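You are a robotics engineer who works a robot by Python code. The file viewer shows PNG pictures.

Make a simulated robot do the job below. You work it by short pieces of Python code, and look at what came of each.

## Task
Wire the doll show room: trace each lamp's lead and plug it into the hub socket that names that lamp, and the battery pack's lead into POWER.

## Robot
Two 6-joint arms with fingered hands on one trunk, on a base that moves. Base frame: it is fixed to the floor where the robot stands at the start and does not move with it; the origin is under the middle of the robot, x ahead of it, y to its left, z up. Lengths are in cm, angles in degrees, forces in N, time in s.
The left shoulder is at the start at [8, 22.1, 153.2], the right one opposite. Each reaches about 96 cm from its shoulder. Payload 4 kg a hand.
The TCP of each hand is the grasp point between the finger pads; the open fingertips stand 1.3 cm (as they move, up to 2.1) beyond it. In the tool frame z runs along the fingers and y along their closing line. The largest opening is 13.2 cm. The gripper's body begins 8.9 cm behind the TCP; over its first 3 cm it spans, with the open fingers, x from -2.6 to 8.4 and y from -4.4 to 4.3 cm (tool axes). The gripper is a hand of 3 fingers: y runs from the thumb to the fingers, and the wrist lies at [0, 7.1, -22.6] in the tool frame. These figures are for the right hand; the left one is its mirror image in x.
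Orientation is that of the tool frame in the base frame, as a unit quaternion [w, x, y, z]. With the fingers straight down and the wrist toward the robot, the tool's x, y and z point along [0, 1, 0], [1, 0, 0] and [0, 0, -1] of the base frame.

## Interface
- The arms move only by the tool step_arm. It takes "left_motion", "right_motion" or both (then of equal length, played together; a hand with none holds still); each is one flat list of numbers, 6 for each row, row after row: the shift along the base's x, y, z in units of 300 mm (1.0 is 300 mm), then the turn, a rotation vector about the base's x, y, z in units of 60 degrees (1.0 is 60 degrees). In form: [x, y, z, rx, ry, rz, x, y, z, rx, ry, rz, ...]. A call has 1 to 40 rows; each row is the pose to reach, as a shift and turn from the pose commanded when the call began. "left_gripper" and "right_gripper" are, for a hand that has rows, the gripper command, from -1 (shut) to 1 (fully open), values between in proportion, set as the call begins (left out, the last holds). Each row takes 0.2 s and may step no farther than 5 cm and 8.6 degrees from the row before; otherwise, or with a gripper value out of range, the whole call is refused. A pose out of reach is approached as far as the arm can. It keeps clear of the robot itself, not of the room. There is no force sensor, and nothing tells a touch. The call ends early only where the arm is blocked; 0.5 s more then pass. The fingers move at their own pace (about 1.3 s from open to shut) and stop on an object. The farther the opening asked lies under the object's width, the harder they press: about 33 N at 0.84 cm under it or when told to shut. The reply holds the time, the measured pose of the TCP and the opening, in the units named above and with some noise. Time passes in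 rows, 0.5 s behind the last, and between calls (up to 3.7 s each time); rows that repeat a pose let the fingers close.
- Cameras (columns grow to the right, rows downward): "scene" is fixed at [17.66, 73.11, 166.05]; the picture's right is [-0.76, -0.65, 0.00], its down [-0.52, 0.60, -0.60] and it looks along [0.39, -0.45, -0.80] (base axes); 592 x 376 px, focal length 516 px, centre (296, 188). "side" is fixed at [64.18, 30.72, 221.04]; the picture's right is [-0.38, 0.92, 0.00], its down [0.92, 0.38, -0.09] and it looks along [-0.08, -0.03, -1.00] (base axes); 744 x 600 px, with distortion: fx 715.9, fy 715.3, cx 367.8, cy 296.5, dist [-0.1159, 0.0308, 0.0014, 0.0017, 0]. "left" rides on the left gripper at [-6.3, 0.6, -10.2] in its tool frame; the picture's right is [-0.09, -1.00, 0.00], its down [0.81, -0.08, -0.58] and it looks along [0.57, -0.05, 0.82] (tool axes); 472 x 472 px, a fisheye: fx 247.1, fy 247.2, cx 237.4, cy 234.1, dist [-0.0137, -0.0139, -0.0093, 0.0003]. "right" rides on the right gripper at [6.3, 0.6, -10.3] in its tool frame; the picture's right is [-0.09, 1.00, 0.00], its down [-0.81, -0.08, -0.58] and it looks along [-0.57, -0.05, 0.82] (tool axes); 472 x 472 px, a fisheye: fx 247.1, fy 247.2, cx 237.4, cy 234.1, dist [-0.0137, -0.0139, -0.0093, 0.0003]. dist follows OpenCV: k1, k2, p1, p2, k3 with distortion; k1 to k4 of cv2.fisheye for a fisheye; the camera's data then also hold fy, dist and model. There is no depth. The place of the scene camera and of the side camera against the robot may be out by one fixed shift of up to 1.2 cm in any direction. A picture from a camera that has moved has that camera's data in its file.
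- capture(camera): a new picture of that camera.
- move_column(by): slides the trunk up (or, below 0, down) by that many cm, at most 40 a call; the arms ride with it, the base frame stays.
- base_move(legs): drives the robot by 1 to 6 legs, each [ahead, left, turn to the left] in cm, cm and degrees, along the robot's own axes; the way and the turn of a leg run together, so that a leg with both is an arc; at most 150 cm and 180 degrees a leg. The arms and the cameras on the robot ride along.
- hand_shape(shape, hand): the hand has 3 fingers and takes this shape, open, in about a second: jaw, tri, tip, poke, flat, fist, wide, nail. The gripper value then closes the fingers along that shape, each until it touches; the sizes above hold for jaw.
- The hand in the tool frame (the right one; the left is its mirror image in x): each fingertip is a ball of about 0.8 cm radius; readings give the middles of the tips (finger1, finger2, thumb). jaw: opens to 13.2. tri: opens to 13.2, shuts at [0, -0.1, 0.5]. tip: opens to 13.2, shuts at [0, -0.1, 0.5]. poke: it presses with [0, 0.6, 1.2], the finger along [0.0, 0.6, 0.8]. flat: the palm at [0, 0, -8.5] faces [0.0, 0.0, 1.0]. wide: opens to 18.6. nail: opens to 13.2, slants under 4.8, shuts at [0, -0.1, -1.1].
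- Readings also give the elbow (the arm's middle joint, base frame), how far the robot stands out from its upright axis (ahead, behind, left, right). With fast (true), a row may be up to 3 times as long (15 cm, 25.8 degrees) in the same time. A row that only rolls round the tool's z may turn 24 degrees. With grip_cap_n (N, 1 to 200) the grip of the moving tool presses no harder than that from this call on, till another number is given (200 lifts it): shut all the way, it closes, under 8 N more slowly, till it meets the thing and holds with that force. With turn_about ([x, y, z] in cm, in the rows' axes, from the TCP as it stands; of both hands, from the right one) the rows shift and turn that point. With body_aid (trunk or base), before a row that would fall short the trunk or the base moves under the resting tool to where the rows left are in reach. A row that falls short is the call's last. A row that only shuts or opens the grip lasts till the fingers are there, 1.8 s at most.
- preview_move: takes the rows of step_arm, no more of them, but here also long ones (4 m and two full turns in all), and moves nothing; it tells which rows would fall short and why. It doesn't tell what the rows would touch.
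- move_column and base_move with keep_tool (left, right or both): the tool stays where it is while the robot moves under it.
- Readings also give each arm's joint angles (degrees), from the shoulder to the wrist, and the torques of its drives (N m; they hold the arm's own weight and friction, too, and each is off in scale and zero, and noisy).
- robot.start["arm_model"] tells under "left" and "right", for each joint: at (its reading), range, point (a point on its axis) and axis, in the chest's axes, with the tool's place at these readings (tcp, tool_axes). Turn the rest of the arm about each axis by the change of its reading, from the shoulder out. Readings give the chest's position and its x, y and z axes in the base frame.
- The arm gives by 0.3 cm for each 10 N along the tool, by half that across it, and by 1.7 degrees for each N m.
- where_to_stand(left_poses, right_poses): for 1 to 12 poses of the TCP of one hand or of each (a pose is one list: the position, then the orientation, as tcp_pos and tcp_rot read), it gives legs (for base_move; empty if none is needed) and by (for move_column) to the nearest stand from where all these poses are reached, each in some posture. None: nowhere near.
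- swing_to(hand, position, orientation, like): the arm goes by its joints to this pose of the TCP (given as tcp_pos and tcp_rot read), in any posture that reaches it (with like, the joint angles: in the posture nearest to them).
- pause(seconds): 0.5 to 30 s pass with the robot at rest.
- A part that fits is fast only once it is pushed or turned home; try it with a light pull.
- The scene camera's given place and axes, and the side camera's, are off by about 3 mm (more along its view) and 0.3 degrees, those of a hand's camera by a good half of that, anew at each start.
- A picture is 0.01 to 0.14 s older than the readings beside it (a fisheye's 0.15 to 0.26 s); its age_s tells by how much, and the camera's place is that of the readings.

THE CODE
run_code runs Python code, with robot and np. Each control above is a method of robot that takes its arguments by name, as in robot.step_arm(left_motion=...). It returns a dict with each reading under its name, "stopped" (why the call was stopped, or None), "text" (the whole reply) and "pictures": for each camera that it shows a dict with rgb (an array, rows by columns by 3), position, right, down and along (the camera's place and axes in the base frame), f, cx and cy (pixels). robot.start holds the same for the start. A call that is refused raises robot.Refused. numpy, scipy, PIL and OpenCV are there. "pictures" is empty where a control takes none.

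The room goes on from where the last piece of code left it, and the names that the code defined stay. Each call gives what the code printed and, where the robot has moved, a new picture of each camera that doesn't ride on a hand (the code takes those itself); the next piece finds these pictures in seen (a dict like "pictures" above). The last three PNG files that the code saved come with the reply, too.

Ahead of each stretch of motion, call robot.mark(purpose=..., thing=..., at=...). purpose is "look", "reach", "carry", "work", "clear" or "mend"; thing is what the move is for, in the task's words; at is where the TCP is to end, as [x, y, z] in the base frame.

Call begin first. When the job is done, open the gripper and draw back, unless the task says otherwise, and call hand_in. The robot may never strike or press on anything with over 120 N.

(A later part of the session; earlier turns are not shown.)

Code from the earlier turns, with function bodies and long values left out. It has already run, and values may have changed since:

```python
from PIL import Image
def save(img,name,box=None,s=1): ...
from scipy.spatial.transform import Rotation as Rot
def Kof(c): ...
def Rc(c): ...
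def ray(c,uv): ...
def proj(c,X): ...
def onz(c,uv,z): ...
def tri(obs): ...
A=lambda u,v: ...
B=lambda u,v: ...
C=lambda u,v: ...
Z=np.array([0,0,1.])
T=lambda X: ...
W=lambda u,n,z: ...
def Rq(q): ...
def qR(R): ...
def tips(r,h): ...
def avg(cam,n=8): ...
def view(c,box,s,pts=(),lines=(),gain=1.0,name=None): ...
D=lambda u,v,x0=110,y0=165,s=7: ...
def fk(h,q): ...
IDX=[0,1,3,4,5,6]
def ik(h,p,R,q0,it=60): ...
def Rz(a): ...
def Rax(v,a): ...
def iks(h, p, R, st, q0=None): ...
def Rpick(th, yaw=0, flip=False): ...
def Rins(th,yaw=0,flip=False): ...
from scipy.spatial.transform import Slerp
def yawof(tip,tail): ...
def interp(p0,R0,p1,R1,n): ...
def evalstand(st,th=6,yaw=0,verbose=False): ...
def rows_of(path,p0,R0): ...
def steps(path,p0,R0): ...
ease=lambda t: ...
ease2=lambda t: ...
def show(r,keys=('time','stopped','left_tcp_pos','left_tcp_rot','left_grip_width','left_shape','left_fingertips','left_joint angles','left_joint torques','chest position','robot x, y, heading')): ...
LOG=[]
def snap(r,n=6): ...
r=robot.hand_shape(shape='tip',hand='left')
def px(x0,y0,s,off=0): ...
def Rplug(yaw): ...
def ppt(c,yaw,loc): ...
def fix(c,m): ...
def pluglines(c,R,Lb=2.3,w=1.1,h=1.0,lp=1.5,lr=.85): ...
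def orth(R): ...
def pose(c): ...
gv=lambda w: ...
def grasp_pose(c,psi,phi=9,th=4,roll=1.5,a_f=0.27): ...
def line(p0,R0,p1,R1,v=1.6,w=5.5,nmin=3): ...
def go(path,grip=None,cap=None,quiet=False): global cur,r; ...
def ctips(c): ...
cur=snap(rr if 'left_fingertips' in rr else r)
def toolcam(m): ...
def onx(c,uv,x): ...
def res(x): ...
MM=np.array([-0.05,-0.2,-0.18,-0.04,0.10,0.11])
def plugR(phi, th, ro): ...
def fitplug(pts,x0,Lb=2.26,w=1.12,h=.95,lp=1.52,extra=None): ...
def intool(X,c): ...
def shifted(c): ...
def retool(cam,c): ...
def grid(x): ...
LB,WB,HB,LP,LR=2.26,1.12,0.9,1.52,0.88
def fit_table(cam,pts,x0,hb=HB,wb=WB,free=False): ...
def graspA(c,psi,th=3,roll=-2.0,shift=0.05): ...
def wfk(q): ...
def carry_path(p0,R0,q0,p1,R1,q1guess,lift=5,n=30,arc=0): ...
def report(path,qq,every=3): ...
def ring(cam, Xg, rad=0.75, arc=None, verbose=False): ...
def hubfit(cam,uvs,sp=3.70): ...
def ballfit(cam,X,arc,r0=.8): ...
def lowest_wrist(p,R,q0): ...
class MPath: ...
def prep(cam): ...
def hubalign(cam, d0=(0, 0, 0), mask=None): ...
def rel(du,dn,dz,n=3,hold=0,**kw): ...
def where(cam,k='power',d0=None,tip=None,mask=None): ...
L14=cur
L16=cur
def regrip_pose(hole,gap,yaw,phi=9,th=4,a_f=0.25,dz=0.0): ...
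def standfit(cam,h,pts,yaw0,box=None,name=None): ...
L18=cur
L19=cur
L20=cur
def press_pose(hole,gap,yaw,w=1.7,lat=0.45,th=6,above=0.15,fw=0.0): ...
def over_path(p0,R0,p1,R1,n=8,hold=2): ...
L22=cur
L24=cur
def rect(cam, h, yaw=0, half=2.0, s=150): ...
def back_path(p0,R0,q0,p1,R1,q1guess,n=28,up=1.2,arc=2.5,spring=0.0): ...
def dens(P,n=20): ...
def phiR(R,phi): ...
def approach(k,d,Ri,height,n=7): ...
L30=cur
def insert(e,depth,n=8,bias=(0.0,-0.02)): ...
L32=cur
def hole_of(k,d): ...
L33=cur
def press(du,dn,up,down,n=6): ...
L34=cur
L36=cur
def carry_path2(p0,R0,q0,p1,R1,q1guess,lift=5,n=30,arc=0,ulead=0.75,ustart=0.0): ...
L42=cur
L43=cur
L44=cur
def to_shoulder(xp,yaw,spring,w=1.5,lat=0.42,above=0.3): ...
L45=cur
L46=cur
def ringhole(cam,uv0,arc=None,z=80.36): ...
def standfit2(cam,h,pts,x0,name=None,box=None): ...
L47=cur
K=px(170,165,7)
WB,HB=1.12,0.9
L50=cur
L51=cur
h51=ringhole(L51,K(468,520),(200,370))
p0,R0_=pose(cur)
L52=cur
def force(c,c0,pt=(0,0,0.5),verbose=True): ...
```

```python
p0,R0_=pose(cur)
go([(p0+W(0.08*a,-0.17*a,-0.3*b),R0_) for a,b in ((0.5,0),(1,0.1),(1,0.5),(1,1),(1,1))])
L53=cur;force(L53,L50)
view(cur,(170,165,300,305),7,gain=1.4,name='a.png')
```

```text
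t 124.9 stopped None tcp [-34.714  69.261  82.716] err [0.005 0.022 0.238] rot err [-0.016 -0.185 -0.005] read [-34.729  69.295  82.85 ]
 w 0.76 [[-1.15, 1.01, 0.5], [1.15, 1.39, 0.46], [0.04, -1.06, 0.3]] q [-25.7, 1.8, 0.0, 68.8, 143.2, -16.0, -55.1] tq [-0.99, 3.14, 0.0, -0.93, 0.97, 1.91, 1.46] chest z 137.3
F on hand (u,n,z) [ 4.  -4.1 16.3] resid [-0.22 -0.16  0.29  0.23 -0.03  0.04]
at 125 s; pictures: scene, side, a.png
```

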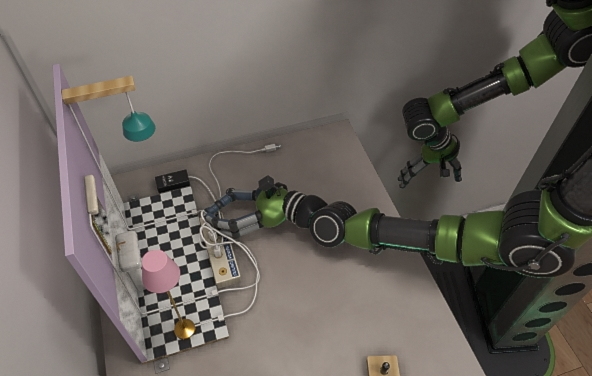

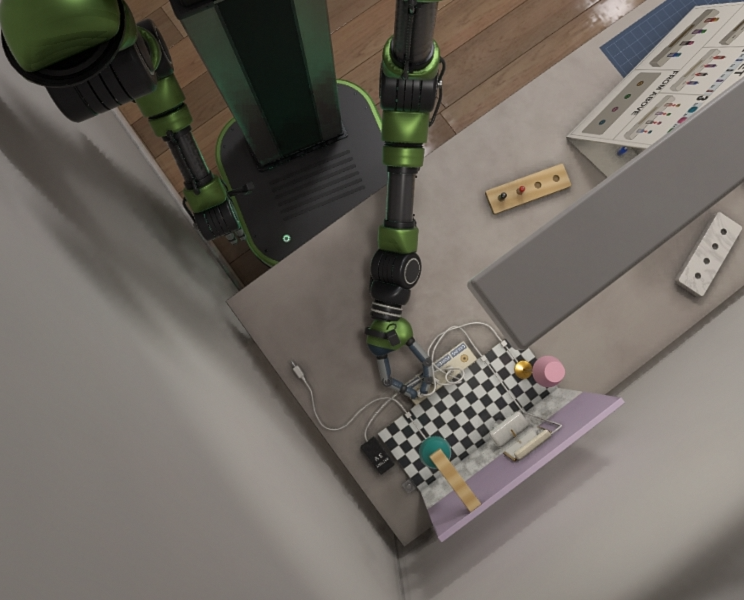

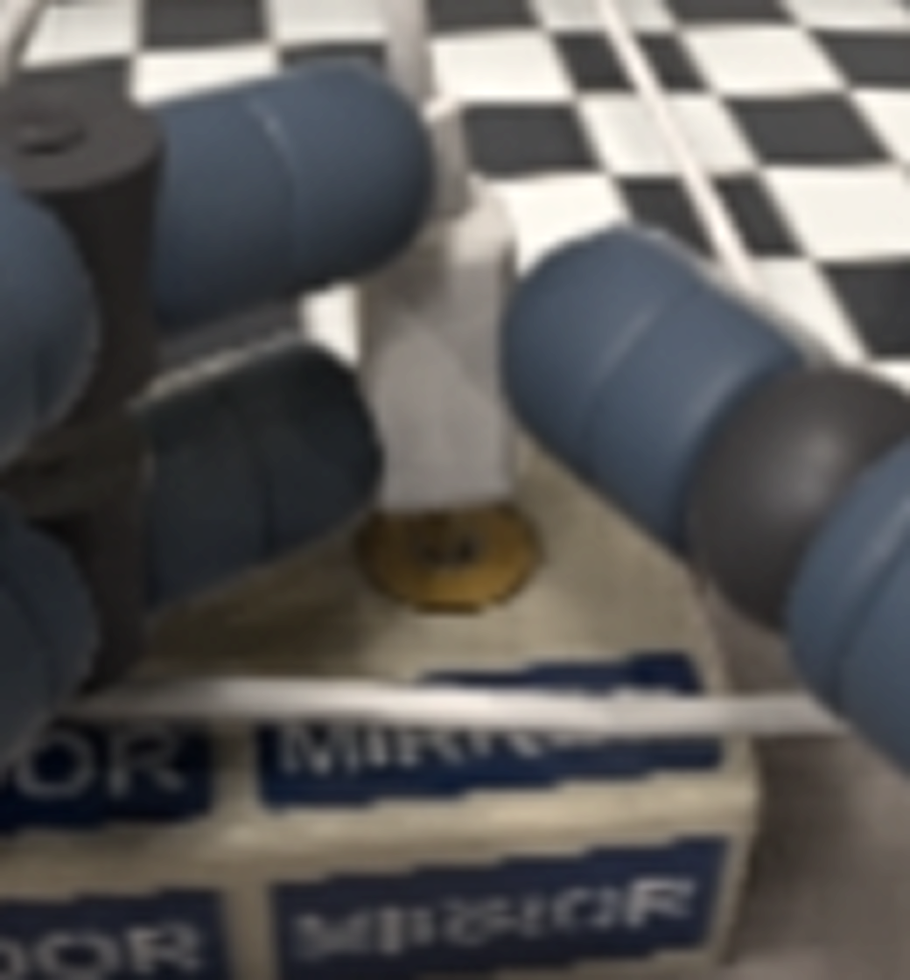

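```python
K=px(170,165,7)
h53=ringhole(L53,K(448,549),(170,370));print(T(h53),[T(t-h53) for t in ctips(cur)])
p0,R0_=pose(cur)
R1=phiR(Rins(6.0,-9),-5)
ft=np.array([1.2,1.6,0.54]);f0=p0+R0_@ft
f1=h53+W(0.42,-0.05,0.78+LB+0.8+0.45)
print(T(f0-h53),lowest_wrist(f1-Z*1.6-R1@ft,R1,r['left_joint angles']))
sl=Slerp([0,1],Rot.from_matrix([R0_,R1]));dv=T(f1-f0);SPR=0.9
path=[(p0+Z*SPR*t,R0_) for t in (0.4,0.8,1.0)]
for t in np.linspace(0,1,10)[1:]:
    sz=ease2(min(1,t/0.72));sx=ease(np.clip((t-0.6)/0.4,0,1));R=sl(sz).as_matrix()
    back=-0.2*np.sin(np.pi*min(1,t/0.9))
    path.append((f0+W(dv[0]*sx,dv[1]*sx+back,dv[2]*sz+SPR)-R@ft,R))
print(steps(path,p0,R0_))
robot.mark(purpose='mend',thing="mirror lamp's plug",at=[float(v) for v in f1-R1@ft])
go(path,grip=gv(1.5))
L54=cur
view(cur,(150,165,300,315),6,gain=1.4,name='a.png')
```

```text
27 [-34.68   70.094  80.36 ] 0.6981227751669448 0.01132386921069609
[-34.68   70.094  80.36 ] [array([ 0.791, -0.092,  3.523]), array([ 1.355, -0.244,  1.266]), array([-1.121, -0.711,  2.219])]
[ 1.553 -0.136  1.223] (array([-26.679,  46.545,  80.908]), array([-27.,   2.,  71., 152., -18., -56.]))
(np.float64(0.6352294419631643), np.float64(1.7008302578981387))
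t 128.0 stopped None tcp [-35.618  69.637  86.   ] err [ 0.05   0.218 -0.934] rot err [-0.696  0.577 -0.251] read [-35.606  69.718  86.06 ]
 w 1.49 [[-1.19, 1.6, 0.58], [1.19, 1.61, 0.43], [0.04, -1.72, 0.43]] q [-26.4, 0.6, 0.0, 75.8, 142.7, -14.5, -45.7] tq [-0.56, 11.71, 0.08, 7.83, -0.29, -1.3, -0.33] chest z 137.47
at 128 s; pictures: scene, side, a.png
```

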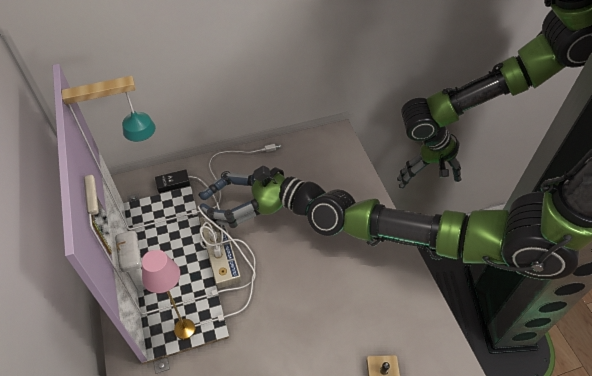

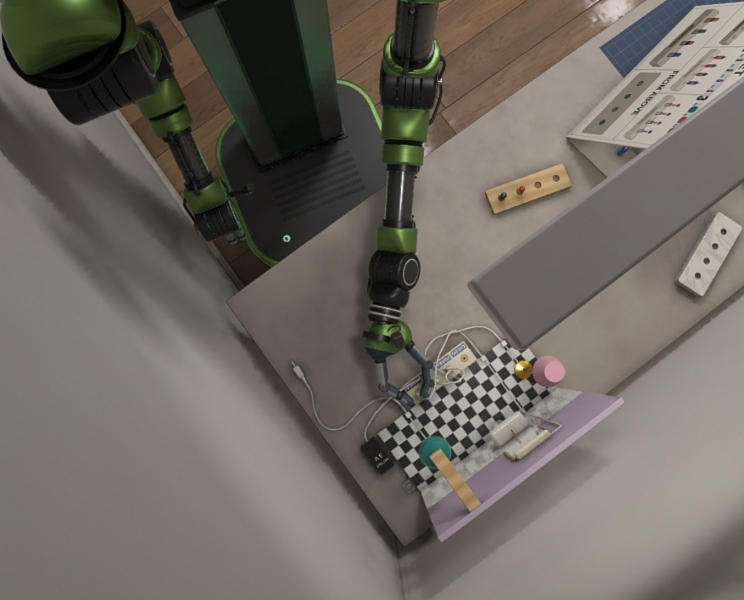

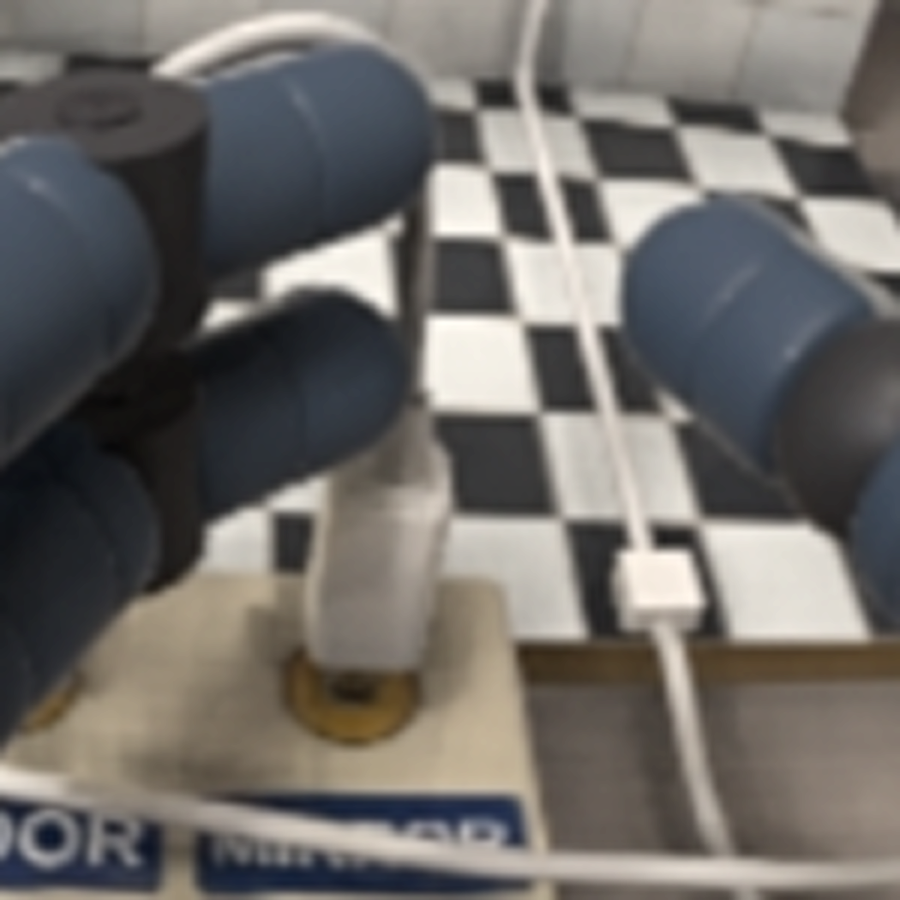

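```python
import inspect
names=[k for k,v in list(globals().items()) if callable(v) and getattr(v,'__module__',None) in ('__main__',None,globals().get('__name__')) and hasattr(v,'__code__')]
view(cur,(150,165,300,315),6,gain=1.3,name='a.png')
view(cur,(0,0,472,472),2,gain=1.2,name='b.png')
print(r['left_fingertips'],T(pose(cur)[0]),[T(x) for x in ctips(cur)])
```

```text
[[-1.19, 1.6, 0.58], [1.19, 1.61, 0.43], [0.04, -1.72, 0.43]] [-35.618  69.637  86.   ] [array([-34.055,  70.602,  86.968]), array([-34.181,  70.142,  84.632]), array([-37.384,  69.795,  86.058])]
at 128 s; pictures: a.png, b.png
```

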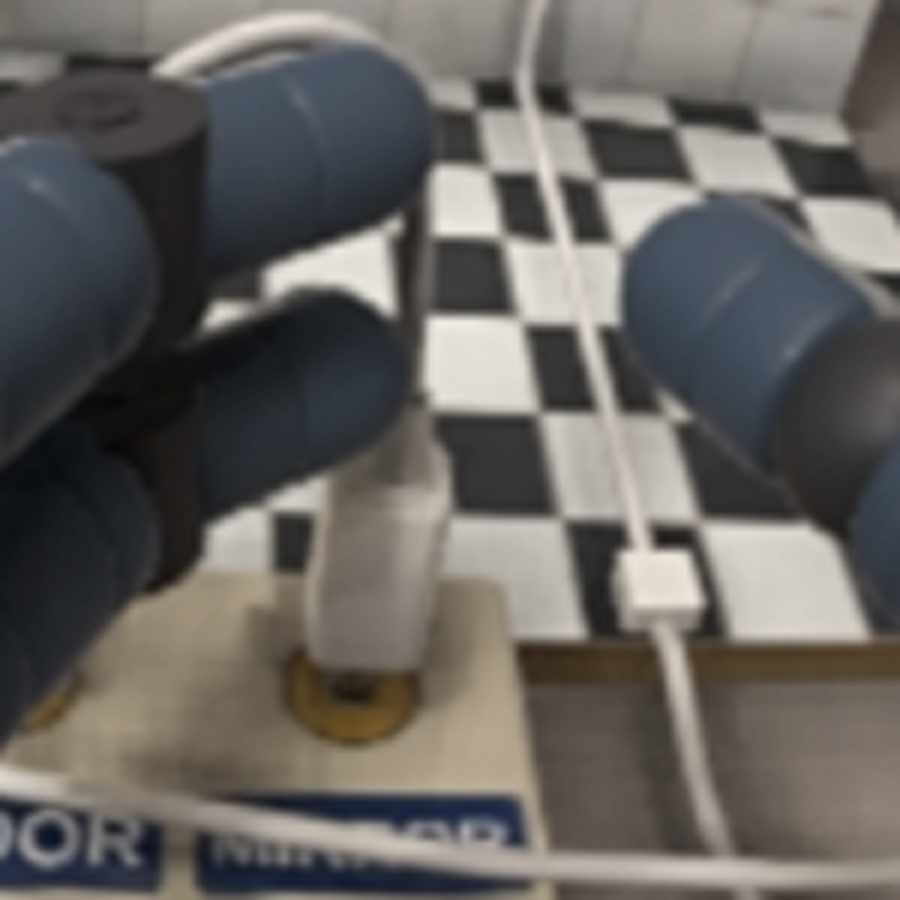

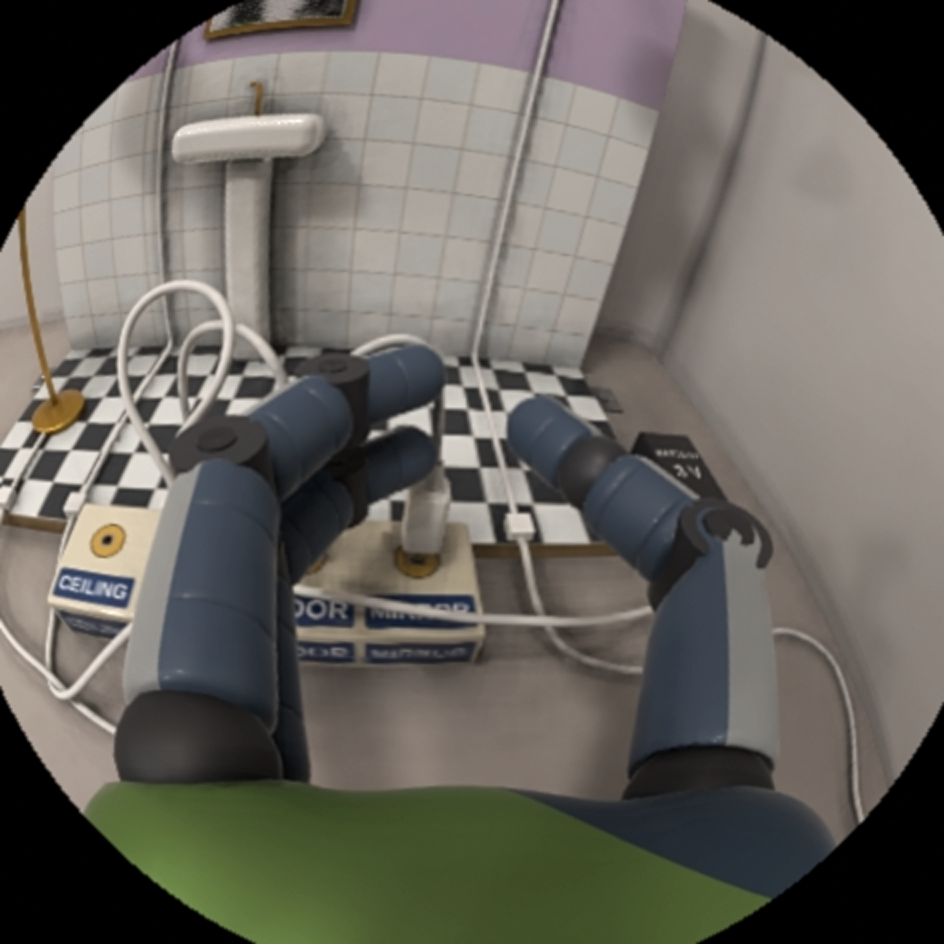

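```python
c2=avg('left',16);c2['r']=cur['r']
K=px(150,165,6)
h=ringhole(c2,K(352,688),arc=(150,390))
print(T(h),T(ctips(c2)[1]-h))
view(c2,(185,215,245,300),11,gain=1.5,name='a.png')
```

```text
30 [-34.755  70.19   80.36 ] 0.6963056388971818 0.011212210030614967
[-34.755  70.19   80.36 ] [ 0.565 -0.044  4.261]
at 129 s; pictures: a.png
```

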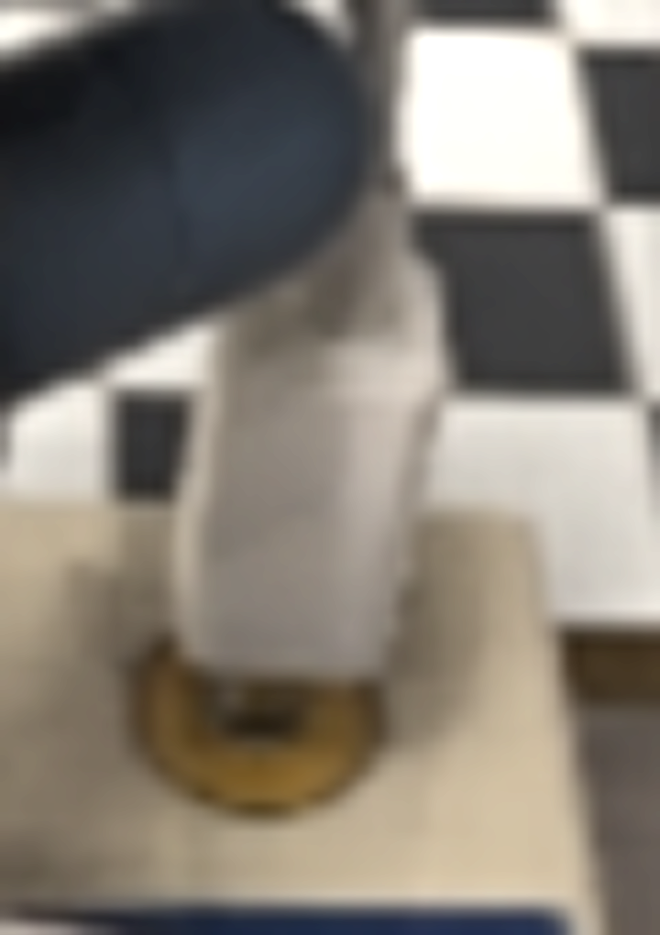

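```python
K=px(185,215,11)
a,b,c_=LB/2,WB/2,HB/2
pts=[((a,b,c_),K(188,672)),((a,-b,c_),K(388,684)),((-a,b,c_),K(215,378)),((-a,-b,c_),K(448,395)),((-a,-b,-c_),K(438,258)),((-a-LR,0,0),K(380,195))]
xs,ps_,Rs=standfit2(c2,h,pts,[0.75,0,0,0,0,0],name='a.png',box=(185,215,245,300))
top=ps_-Rs[:,0]*LB/2
print('lower finger - top',T(ctips(c2)[1]-top),'upper',T(ctips(c2)[0]-top))
```

```text
gap,yaw,tiltU,tiltN,du,dn [ 0.983 -2.152  1.262  1.505 -0.034 -0.033] [-0.3 -0.5 -0.3 -0.6  1.3 -0.   0.4 -0.1  0.2  1.2 -1.5 -0.2  0.1 -0.  -0.3 -0.4]
tips in plug axes [[-4.472  0.908 -0.27 ]
 [-2.13   0.706  0.131]
 [-3.632 -2.471  0.391]] top [-0.119  0.038  3.241]
lower finger - top [ 0.684 -0.082  1.021] upper [0.809 0.378 3.357]
at 129 s; pictures: a.png
```

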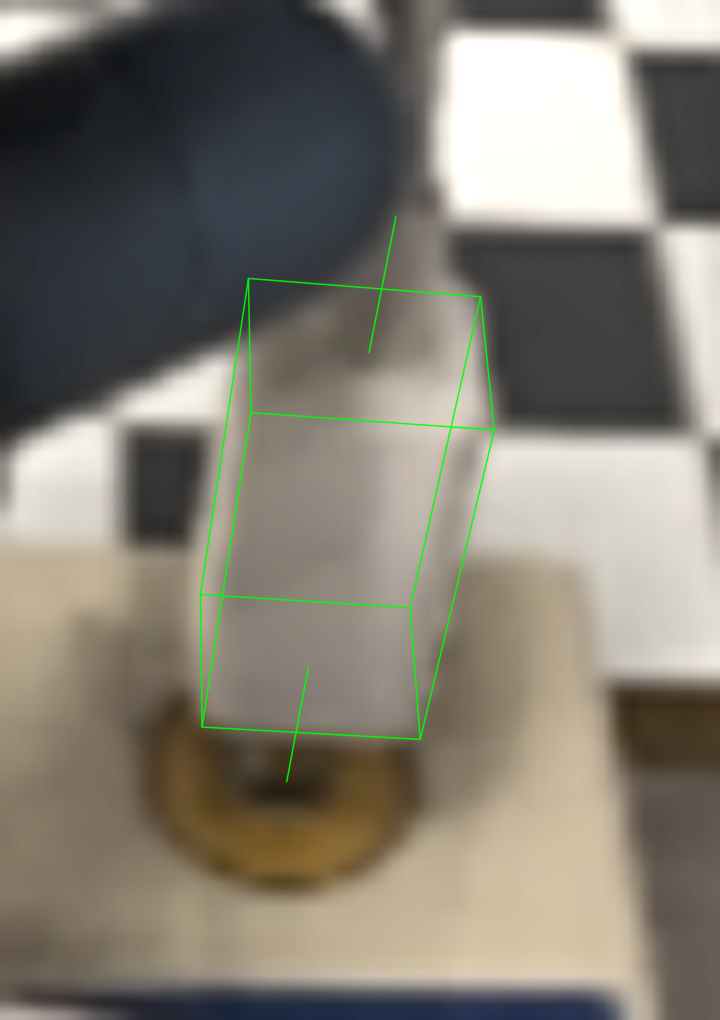

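```python
c0=cur
p0,R0_=pose(cur)
robot.mark(purpose='work',thing="mirror lamp's plug into the MIRROR socket",at=list(map(float,p0+W(-0.25,0.03,-1.1))))
offs=[(-0.12,0.02,0.1),(-0.32,0.05,0.12),(-0.39,0.06,0.0),(-0.39,0.06,-0.2),(-0.36,0.05,-0.42),(-0.32,0.04,-0.64),(-0.28,0.03,-0.85),(-0.26,0.03,-0.95),(-0.26,0.03,-0.95)]
go([(p0+W(*o),R0_) for o in offs])
L55=cur
force(cur,c0)
h=ringhole(cur,proj(fix(cur,MM),h),arc=(150,390));print('finger-hole',T(ctips(cur)[1]-h))
view(cur,(180,200,250,295),10,gain=1.5,name='a.png')
```

```text
t 130.7 stopped None tcp [-35.829  69.617  85.487] err [ 0.05  -0.049  0.437] rot err [ 0.426 -0.159 -0.027] read [-35.83   69.619  85.42 ]
 w 1.49 [[-1.25, 1.55, 0.47], [1.25, 1.45, 0.49], [0.04, -1.72, 0.43]] q [-26.8, 1.5, 0.0, 73.5, 147.1, -15.6, -50.4] tq [-0.94, 6.53, -0.08, 3.83, 0.41, 0.01, 0.46] chest z 137.39
F on hand (u,n,z) [0.1 0.9 7.7] resid [ 0.02 -0.21  0.36  0.28 -0.07  0.06]
29 [-34.655  70.197  80.36 ] 0.7014733189240917 0.012575208291282796
finger-hole [ 0.095 -0.036  3.713]
at 131 s; pictures: scene, side, a.png
```

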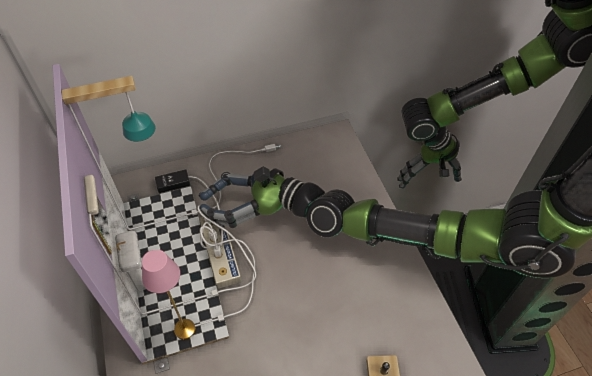

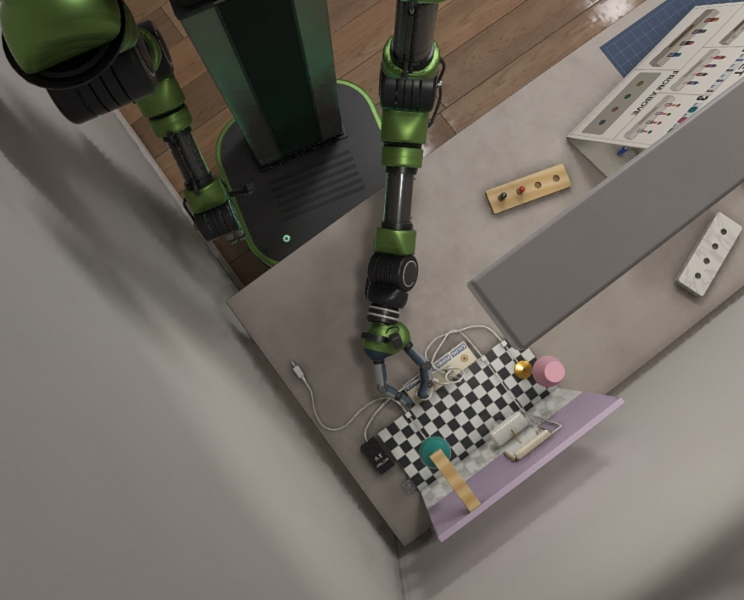

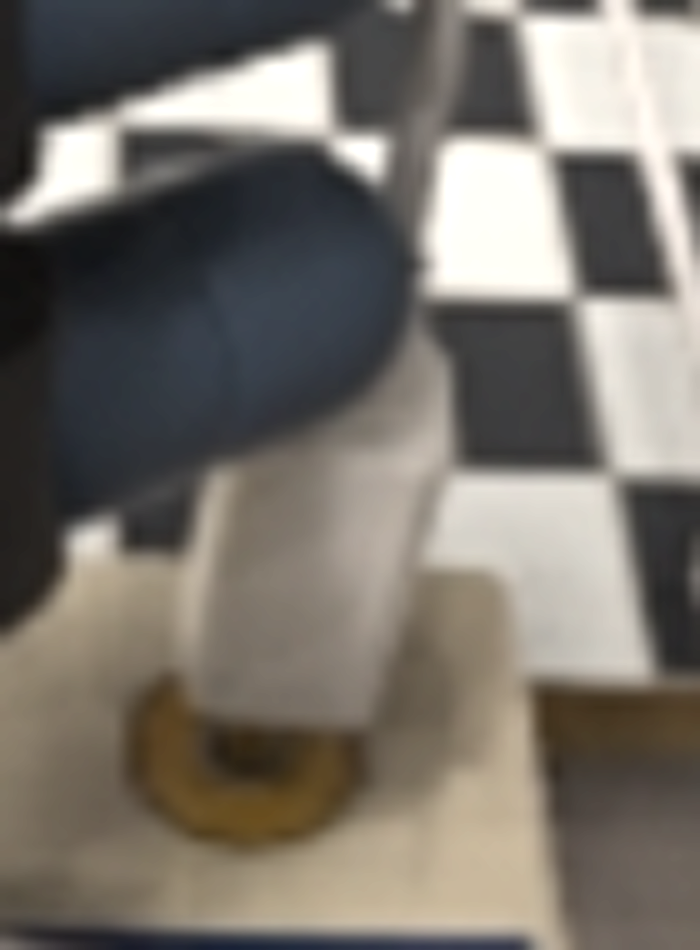

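```python
K=px(180,200,10)
pts=[((a,b,c_),K(196,720)),((a,-b,c_),K(372,732)),((-a,-b,c_),K(455,468)),((-a,-b,-c_),K(450,345)),((-a,b,c_),K(238,452))]
xs,ps_,Rs=standfit2(cur,h,pts,[0.75,0,0,0,0,0],name='a.png',box=(180,200,250,295))
top=ps_-Rs[:,0]*LB/2
print('lower finger - top',T(ctips(cur)[1]-top),'upper',T(ctips(cur)[0]-top))
```

```text
gap,yaw,tiltU,tiltN,du,dn [ 0.952 -1.676 -1.202  3.655 -0.09  -0.038] [-0.6 -0.6  0.4 -0.4 -0.1  0.1 -0.8  0.8  0.7 -0.2 -0.1 -0.  -0.7 -0.5]
tips in plug axes [[-4.05   0.855 -0.414]
 [-1.61   0.423 -0.068]
 [-3.28  -2.519  0.202]] top [-0.295 -0.105  3.205]
lower finger - top [0.389 0.07  0.508] upper [0.654 0.376 2.977]
at 131 s; pictures: a.png
```

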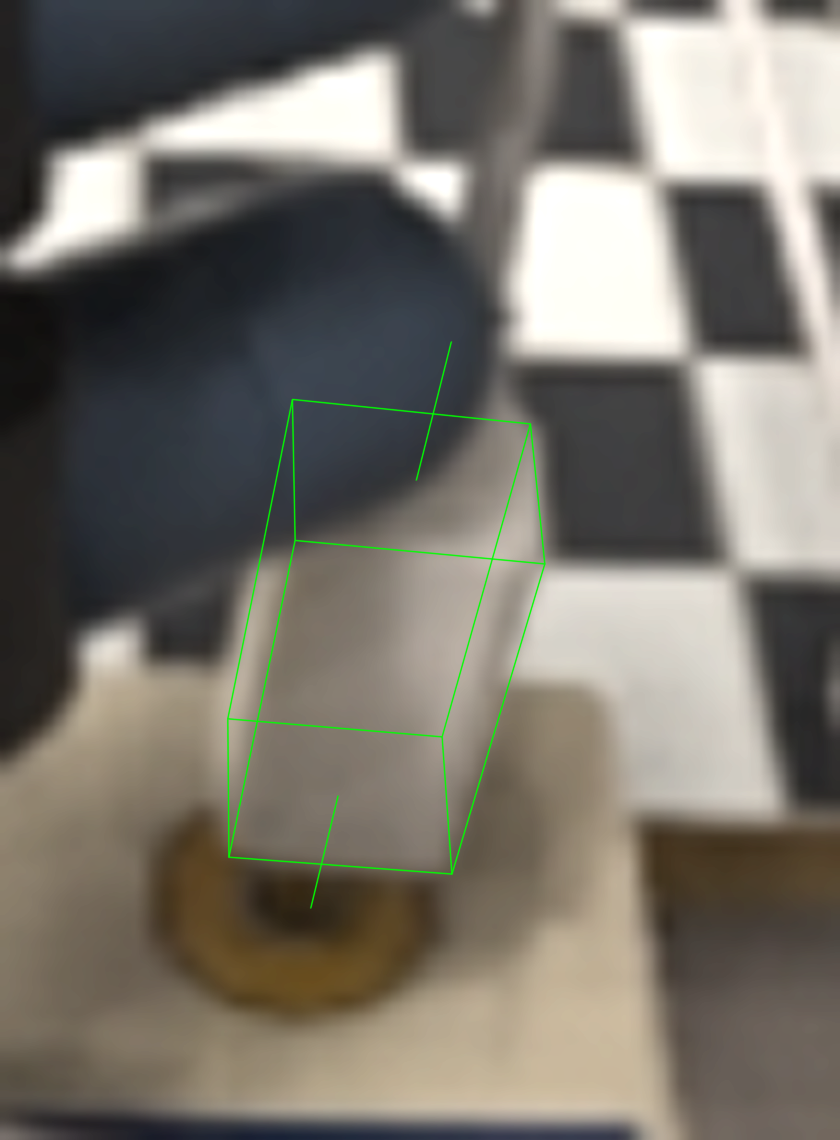

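```python
pc=p0+W(-0.26,0.03,-0.95)   # commanded pose so far
def cmd_rel(offs):
    # rows relative to the last commanded pose
    global cur,r
    rows=[]
    for o in offs: rows+=list(map(float,W(*o)/30))+[0,0,0]
    r=robot.step_arm(left_motion=rows);cur=snap(r);p,R=pose(cur)
    print('t',r['time'],'stopped',r['stopped'],'tcp',T(p),'read',T(np.array(r['left_tcp_pos'])),r['left_fingertips'],'tq',r['left_joint torques'])
cmd_rel([(0.1,0.01,0),(0.22,0.03,-0.04),(0.28,0.04,-0.12),(0.3,0.04,-0.22),(0.3,0.04,-0.22)])
L56=cur
force(cur,c0)
h=ringhole(cur,proj(fix(cur,MM),h),arc=(150,390));print('finger-hole',T(ctips(cur)[1]-h))
view(cur,(180,200,250,295),10,gain=1.5,name='a.png')
```

```text
t 136.0 stopped None tcp [-35.571  69.685  85.061] read [-35.586  69.694  85.11 ] [[-1.25, 1.55, 0.47], [1.25, 1.45, 0.49], [0.04, -1.72, 0.43]] tq [-0.67, 7.25, 0.18, 4.16, 0.33, -0.02, 0.43]
F on hand (u,n,z) [ 0.5 -0.2  7.4] resid [ 0.04 -0.23  0.38  0.22 -0.06  0.07]
31 [-34.664  70.123  80.36 ] 0.6988497547291027 0.022766877243125948
finger-hole [0.358 0.105 3.283]
at 136 s; pictures: scene, side, a.png
```

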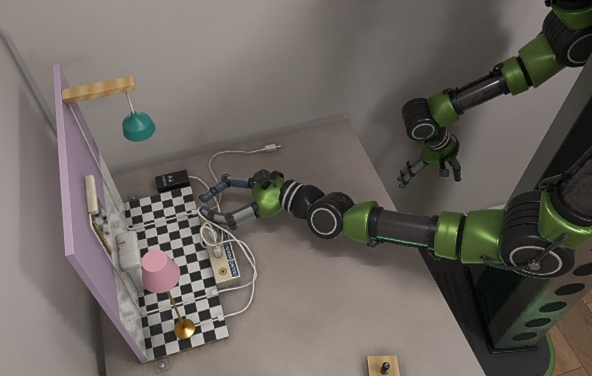

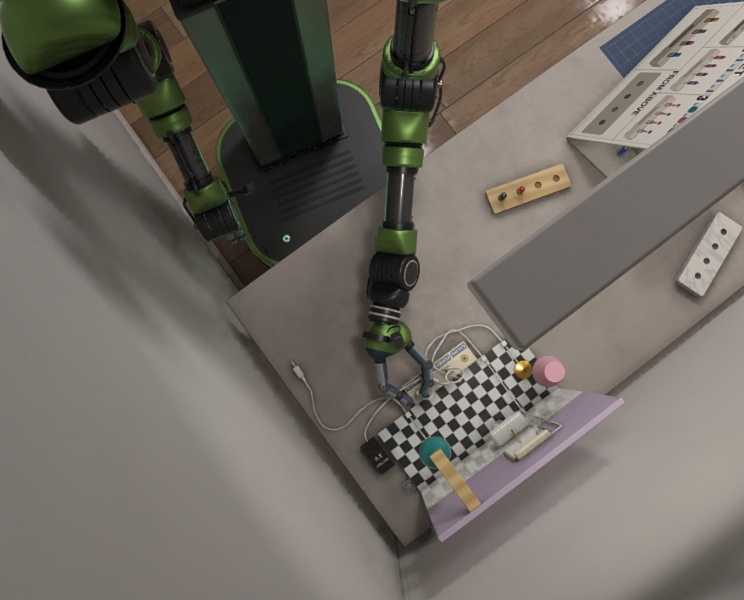

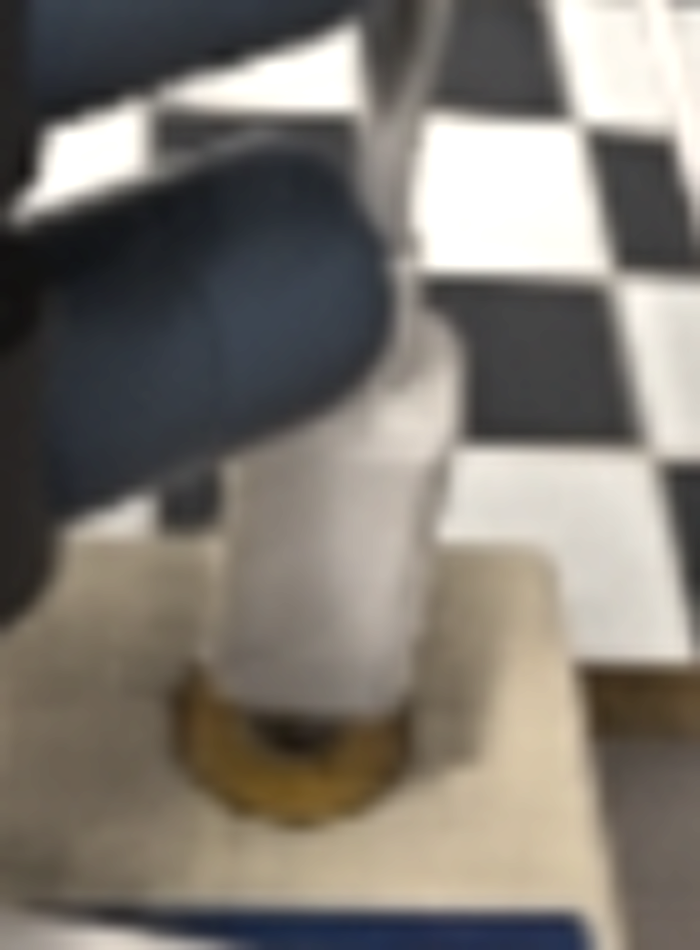

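```python
cmd_rel([(0,-0.02,-0.15),(0,-0.04,-0.35),(0.01,-0.05,-0.55),(0.02,-0.05,-0.7),(0.02,-0.05,-0.7)])
L57=cur
force(cur,c0)
h=ringhole(cur,proj(fix(cur,MM),h),arc=(170,370));print('finger-hole',T(ctips(cur)[1]-h))
view(cur,(180,200,250,295),10,gain=1.5,name='a.png')
```

```text
t 137.4 stopped None tcp [-35.624  69.769  84.624] read [-35.61   69.673  84.63 ] [[-1.25, 1.55, 0.47], [1.25, 1.45, 0.49], [0.04, -1.72, 0.43]] tq [-1.19, 5.62, -0.04, 2.88, 0.6, 0.54, 0.72]
F on hand (u,n,z) [ 1.  -0.3 10.4] resid [-0.24 -0.34  0.62  0.36 -0.03  0.08]
27 [-34.763  70.334  80.36 ] 0.712448717719953 0.022145637751479375
finger-hole [ 0.409 -0.018  2.852]
at 137 s; pictures: scene, side, a.png
```

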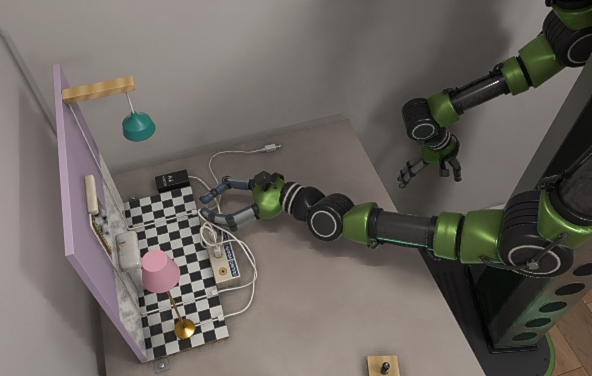

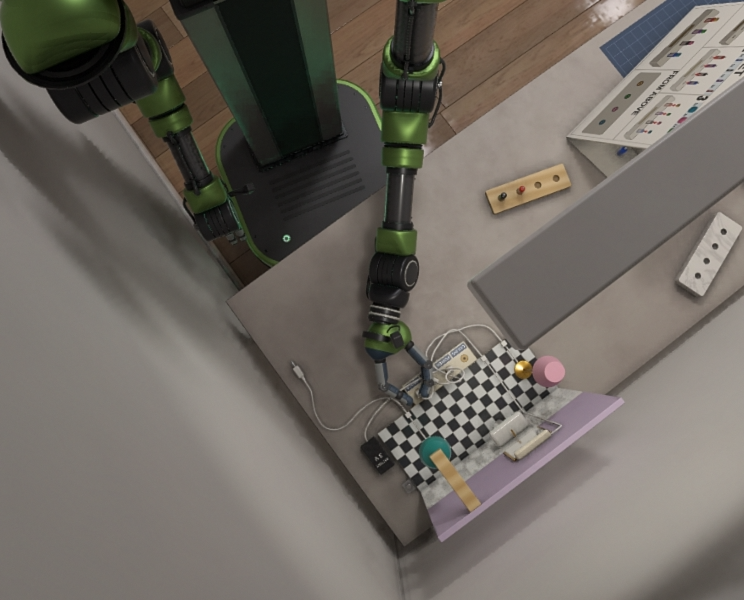

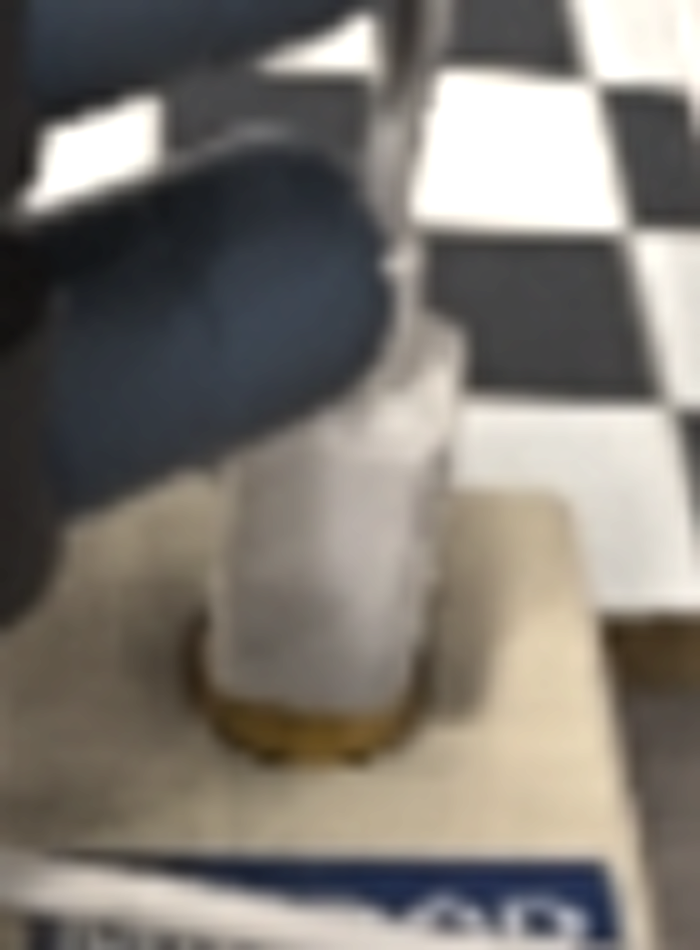

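```python
cmd_rel([(0.01,0,-0.2),(0.03,0,-0.42),(0.03,0,-0.42)])
L58=cur
force(cur,c0)
h=ringhole(cur,proj(fix(cur,MM),h),arc=(180,360));print('finger-hole',T(ctips(cur)[1]-h))
view(cur,(180,200,250,295),10,gain=1.5,name='a.png')
```

```text
t 138.1 stopped None tcp [-35.629  69.703  84.402] read [-35.48   69.677  84.62 ] [[-1.25, 1.55, 0.47], [1.14, 1.62, 0.53], [0.04, -1.72, 0.43]] tq [-1.34, 3.24, 0.24, 0.4, 0.86, 1.3, 1.23]
F on hand (u,n,z) [ 2.3 -1.  15.4] resid [ 0.04 -0.43  0.65  0.4  -0.14  0.12]
24 [-34.722  70.186  80.36 ] 0.7137889000407787 0.03405581196772091
finger-hole [0.528 0.148 2.721]
at 138 s; pictures: scene, side, a.png
```

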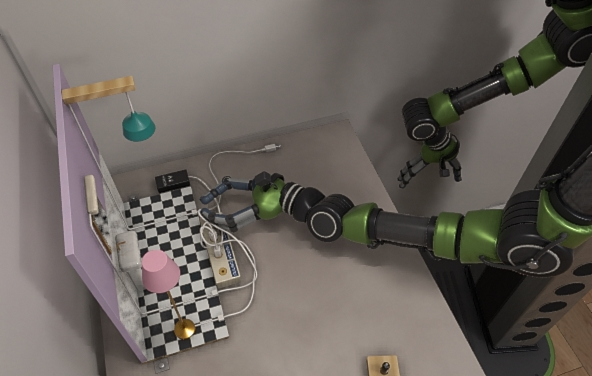

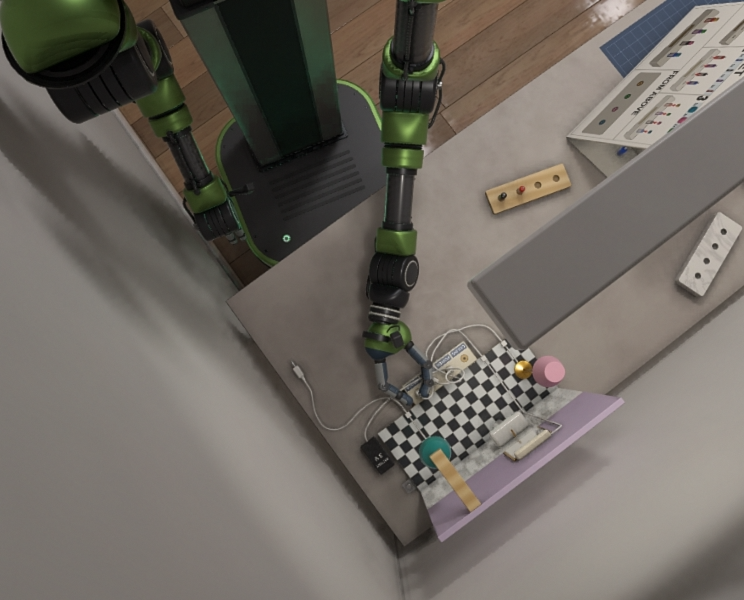

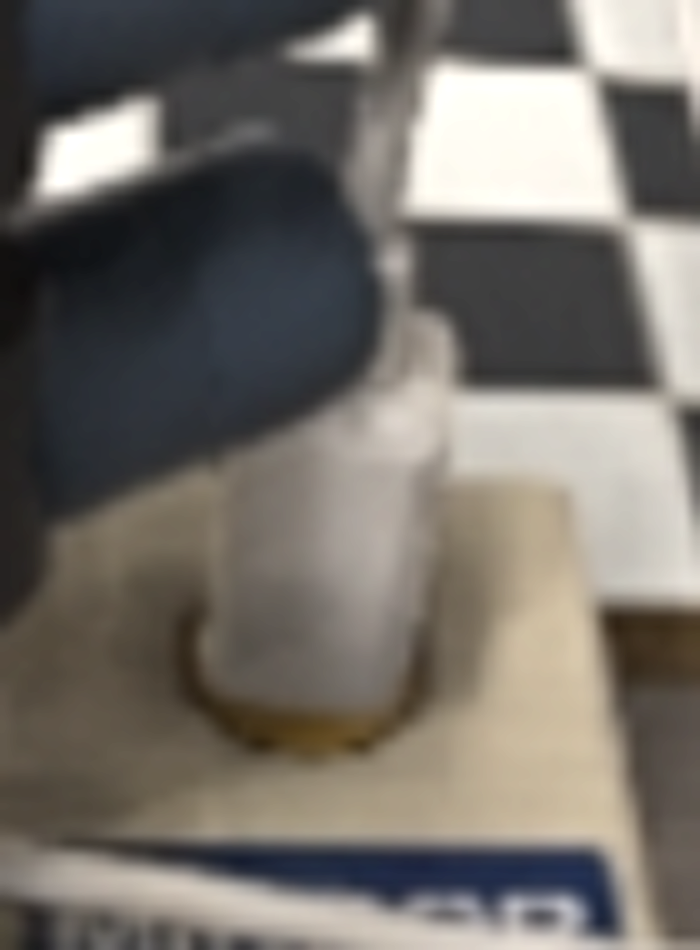

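```python
for i,c in enumerate(LOG):
    p,R=pose(c);print(i,c['r']['time'],T(p).round(2),T(np.array(c['r']['left_tcp_pos']))[2].round(2),c['r']['left_grip_width'],c['r']['left_joint torques'])
```

```text
0 8.1 [-23.08  42.96 103.59] 103.58 13.19 [-0.33, 4.8, 0.06, 6.46, 0.45, 0.37, 0.01]
1 11.6 [-23.2   42.98  87.55] 87.61 13.19 [-0.44, 4.38, 0.1, 6.57, 0.44, 0.39, 0.03]
2 13.3 [-23.33  42.32  81.85] 81.89 3.18 [-0.71, 3.83, 0.19, 6.38, 0.55, 0.34, 0.01]
3 13.3 [-23.33  42.32  81.85] 81.89 3.18 [-0.71, 3.83, 0.19, 6.38, 0.55, 0.34, 0.01]
4 14.7 [-23.55  42.26  79.55] 79.5 2.62 [-1.13, 3.74, 0.16, 5.75, 0.29, 0.43, -0.03]
5 16.1 [-23.41  42.4   79.6 ] 79.57 0.89 [-1.46, 1.74, 0.05, 4.97, 0.43, 0.28, 0.09]
6 18.3 [-23.46  43.56  84.22] 84.35 0.48 [-0.81, 4.31, -0.05, 6.89, 0.44, 0.39, 0.04]
7 19.7 [-23.42  43.04  79.92] 79.91 0.48 [-0.8, 3.81, 0.17, 6.42, 0.48, 0.3, 0.02]
8 22.2 [-23.33  43.03  81.93] 81.94 2.68 [-0.84, 4.74, -0.23, 6.88, 0.46, 0.12, 0.05]
9 23.9 [-24.36  40.49  82.25] 82.24 2.68 [-1.04, 5.1, 0.2, 6.26, 0.36, 0.15, -0.01]
10 26.3 [-25.35  40.39  79.53] 79.4 2.68 [-1.04, 1.99, 0.4, 6.44, 0.29, 0.5, -0.01]
11 28.4 [-25.36  40.38  79.48] 79.35 0.85 [-0.26, 2.66, 0.18, 7.0, 0.26, 0.45, 0.01]
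12 30.2 [-25.65  43.    84.76] 84.76 0.85 [-0.28, 2.04, 0.37, 7.05, 0.49, 0.57, -0.02]
13 35.8 [-27.43  68.62  86.64] 86.67 0.84 [-1.04, 6.22, 0.2, 6.98, 0.11, -0.38, -0.12]
14 37.4 [-27.19  69.47  83.95] 84.04 0.84 [-1.0, 7.64, -0.14, 6.63, 0.27, -0.36, -0.08]
15 38.3 [-27.22  69.53  83.39] 83.45 0.84 [-0.96, 7.6, 0.13, 6.69, 0.29, -0.42, -0.18]
16 40.1 [-27.36  69.45  82.81] 82.85 0.8 [-1.21, 6.61, -0.03, 5.57, 0.25, -0.62, -0.02]
17 41.1 [-27.32  69.59  82.42] 82.34 0.8 [0.11, 5.31, 0.14, 4.42, 0.17, -0.12, 0.23]
18 43.5 [-27.38  69.75  82.75] 82.74 1.95 [-0.21, 7.89, 0.12, 6.62, 0.1, -0.49, -0.08]
19 44.5 [-27.46  69.79  83.25] 83.18 1.95 [-0.55, 7.24, -0.06, 7.36, 0.21, -0.35, -0.11]
20 46.3 [-27.49  69.8   83.28] 83.21 0.51 [-0.44, 7.02, 0.14, 6.42, 0.23, -0.11, -0.07]
21 47.8 [-27.49  69.64  82.94] 82.87 0.5 [-0.14, 0.87, 0.17, 0.43, 0.32, 0.79, 0.99]
22 48.9 [-27.46  69.7   82.78] 82.87 0.49 [-0.13, 1.88, -0.04, 1.47, 0.28, 0.7, 0.77]
23 50.2 [-27.38  69.7   82.4 ] 82.44 0.51 [-1.0, 3.42, 0.2, 2.88, 0.29, 0.35, 0.53]
24 53.2 [-28.31  69.52  85.07] 85.11 1.79 [-0.99, 8.17, -0.05, 7.18, 0.04, -0.7, -0.17]
25 54.7 [-28.57  69.62  84.69] 84.68 1.83 [-2.12, 2.56, 0.16, 2.32, 0.27, -0.03, 0.85]
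26 55.7 [-28.53  69.42  84.59] 84.6 1.72 [-2.88, 0.52, 0.22, -0.47, 0.52, 0.21, 1.49]
27 61.8 [-33.76  40.57  82.25] 82.19 2.52 [-0.87, 6.44, -0.07, 7.01, 0.26, 0.54, 0.05]
28 63.1 [-33.54  40.38  79.83] 79.72 2.52 [-0.9, 6.04, 0.16, 6.84, 0.26, 0.5, -0.02]
29 64.0 [-33.68  40.48  79.58] 79.49 2.57 [-0.24, 5.3, -0.2, 5.55, 0.01, 0.46, -0.09]
30 66.0 [-33.59  40.44  79.52] 79.35 0.85 [-0.88, 5.08, 0.13, 5.74, 0.18, 0.1, 0.09]
31 72.6 [-31.17  68.75  86.59] 86.33 0.84 [-1.12, 8.48, -0.15, 6.82, 0.15, -0.23, -0.19]
32 74.4 [-30.84  69.29  83.9 ] 83.84 0.83 [1.21, 7.13, 0.15, 6.75, 0.07, -0.05, 0.03]
33 76.4 [-30.79  69.51  82.77] 82.8 0.83 [1.99, 6.3, 0.14, 5.27, 0.42, 0.3, 0.15]
34 77.3 [-30.92  69.54  82.55] 82.46 0.83 [0.93, 6.6, 0.16, 3.8, 0.51, 0.63, 0.43]
35 80.3 [-31.98  69.79  85.34] 85.41 1.52 [-0.73, 9.16, 0.07, 7.04, -0.08, -0.54, -0.08]
36 82.7 [-32.51  69.35  85.  ] 85.02 1.55 [-2.35, 2.01, 0.0, 1.44, 0.73, 0.3, 1.28]
37 84.2 [-32.4   69.49  84.44] 84.53 1.49 [-2.94, 1.55, 0.1, 0.58, 0.89, 0.21, 1.47]
38 85.0 [-32.45  69.47  84.46] 84.51 1.49 [-3.66, 0.38, 0.35, -1.54, 1.18, 0.62, 1.81]
39 91.0 [-15.49  43.6   82.38] 82.35 2.6 [-1.07, 1.22, -0.09, 6.73, 0.33, 0.26, 0.06]
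40 92.6 [-15.69  43.44  79.57] 79.51 2.64 [-0.53, 0.22, -0.05, 5.51, 0.11, 0.3, -0.02]
41 94.7 [-15.53  43.42  79.51] 79.39 1.06 [-0.6, 1.37, -0.1, 6.23, 0.26, 0.14, 0.03]
42 96.5 [-16.76  45.51  84.85] 84.84 1.07 [-0.71, 2.08, 0.13, 6.59, 0.49, 0.27, 0.09]
43 101.8 [-34.52  68.84  86.07] 86.15 0.95 [-0.04, 9.19, -0.01, 6.83, 0.15, -0.19, -0.17]
44 103.6 [-34.51  69.32  83.98] 83.9 0.97 [0.37, 8.89, 0.23, 6.03, 0.26, 0.02, 0.03]
45 105.8 [-34.56  69.46  82.62] 82.6 0.94 [0.35, 8.87, 0.21, 5.21, 0.36, 0.04, 0.26]
46 106.6 [-34.59  69.34  82.5 ] 82.38 0.94 [1.18, 8.49, 0.1, 4.25, 0.5, 0.33, 0.44]
47 109.7 [-36.02  69.76  85.29] 85.42 1.53 [-0.97, 12.23, 0.19, 8.5, -0.27, -1.02, -0.34]
48 113.1 [-36.22  69.37  84.14] 84.07 1.52 [-1.97, 9.86, 0.26, 5.77, 0.05, -0.82, 0.09]
49 115.2 [-34.83  69.46  82.69] 82.76 1.38 [2.32, 9.7, 0.09, 5.93, 0.46, 0.2, -0.06]
50 117.1 [-34.85  69.54  82.49] 82.63 0.66 [1.27, 10.18, -0.02, 6.49, 0.13, -0.47, -0.05]
51 119.8 [-34.88  69.28  83.24] 83.21 1.4 [0.67, 9.52, 0.16, 7.24, -0.06, -0.41, -0.21]
52 120.9 [-34.64  69.34  83.32] 83.34 0.61 [-0.16, 9.82, 0.06, 6.62, 0.01, -0.55, -0.04]
53 122.5 [-34.67  69.34  82.92] 82.84 0.6 [-1.04, 3.51, 0.09, 0.51, 0.79, 1.34, 1.17]
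54 123.7 [-34.8   69.41  82.78] 82.8 0.69 [0.23, 5.7, 0.08, 1.39, 0.8, 1.44, 1.11]
55 124.9 [-34.71  69.26  82.72] 82.85 0.76 [-0.99, 3.14, 0.0, -0.93, 0.97, 1.91, 1.46]
56 128.0 [-35.62  69.64  86.  ] 86.06 1.49 [-0.56, 11.71, 0.08, 7.83, -0.29, -1.3, -0.33]
57 130.7 [-35.83  69.62  85.49] 85.42 1.49 [-0.94, 6.53, -0.08, 3.83, 0.41, 0.01, 0.46]
58 136.0 [-35.57  69.69  85.06] 85.11 1.58 [-0.67, 7.25, 0.18, 4.16, 0.33, -0.02, 0.43]
59 137.4 [-35.62  69.77  84.62] 84.63 1.54 [-1.19, 5.62, -0.04, 2.88, 0.6, 0.54, 0.72]
60 138.1 [-35.63  69.7   84.4 ] 84.62 1.57 [-1.34, 3.24, 0.24, 0.4, 0.86, 1.3, 1.23]
at 138 s; pictures: none, as the robot has not moved
```

```python
ims=[view(LOG[i],(180,205,250,295),6,gain=1.5) for i in (26,38,60)]
Image.fromarray(np.hstack(ims)).save('a.png')
print(force(LOG[38],LOG[35]),force(LOG[26],LOG[24]))
```

```text
F on hand (u,n,z) [ 7.5 -1.1 19. ] resid [ 0.45 -0.64  1.06  0.48 -0.19  0.19]
F on hand (u,n,z) [ 4.7 -1.6 16.2] resid [ 0.02 -0.49  0.83  0.44 -0.09  0.17]
[-6.984  2.953 18.968] [-4.89   1.077 16.208]
at 138 s; pictures: a.png
```

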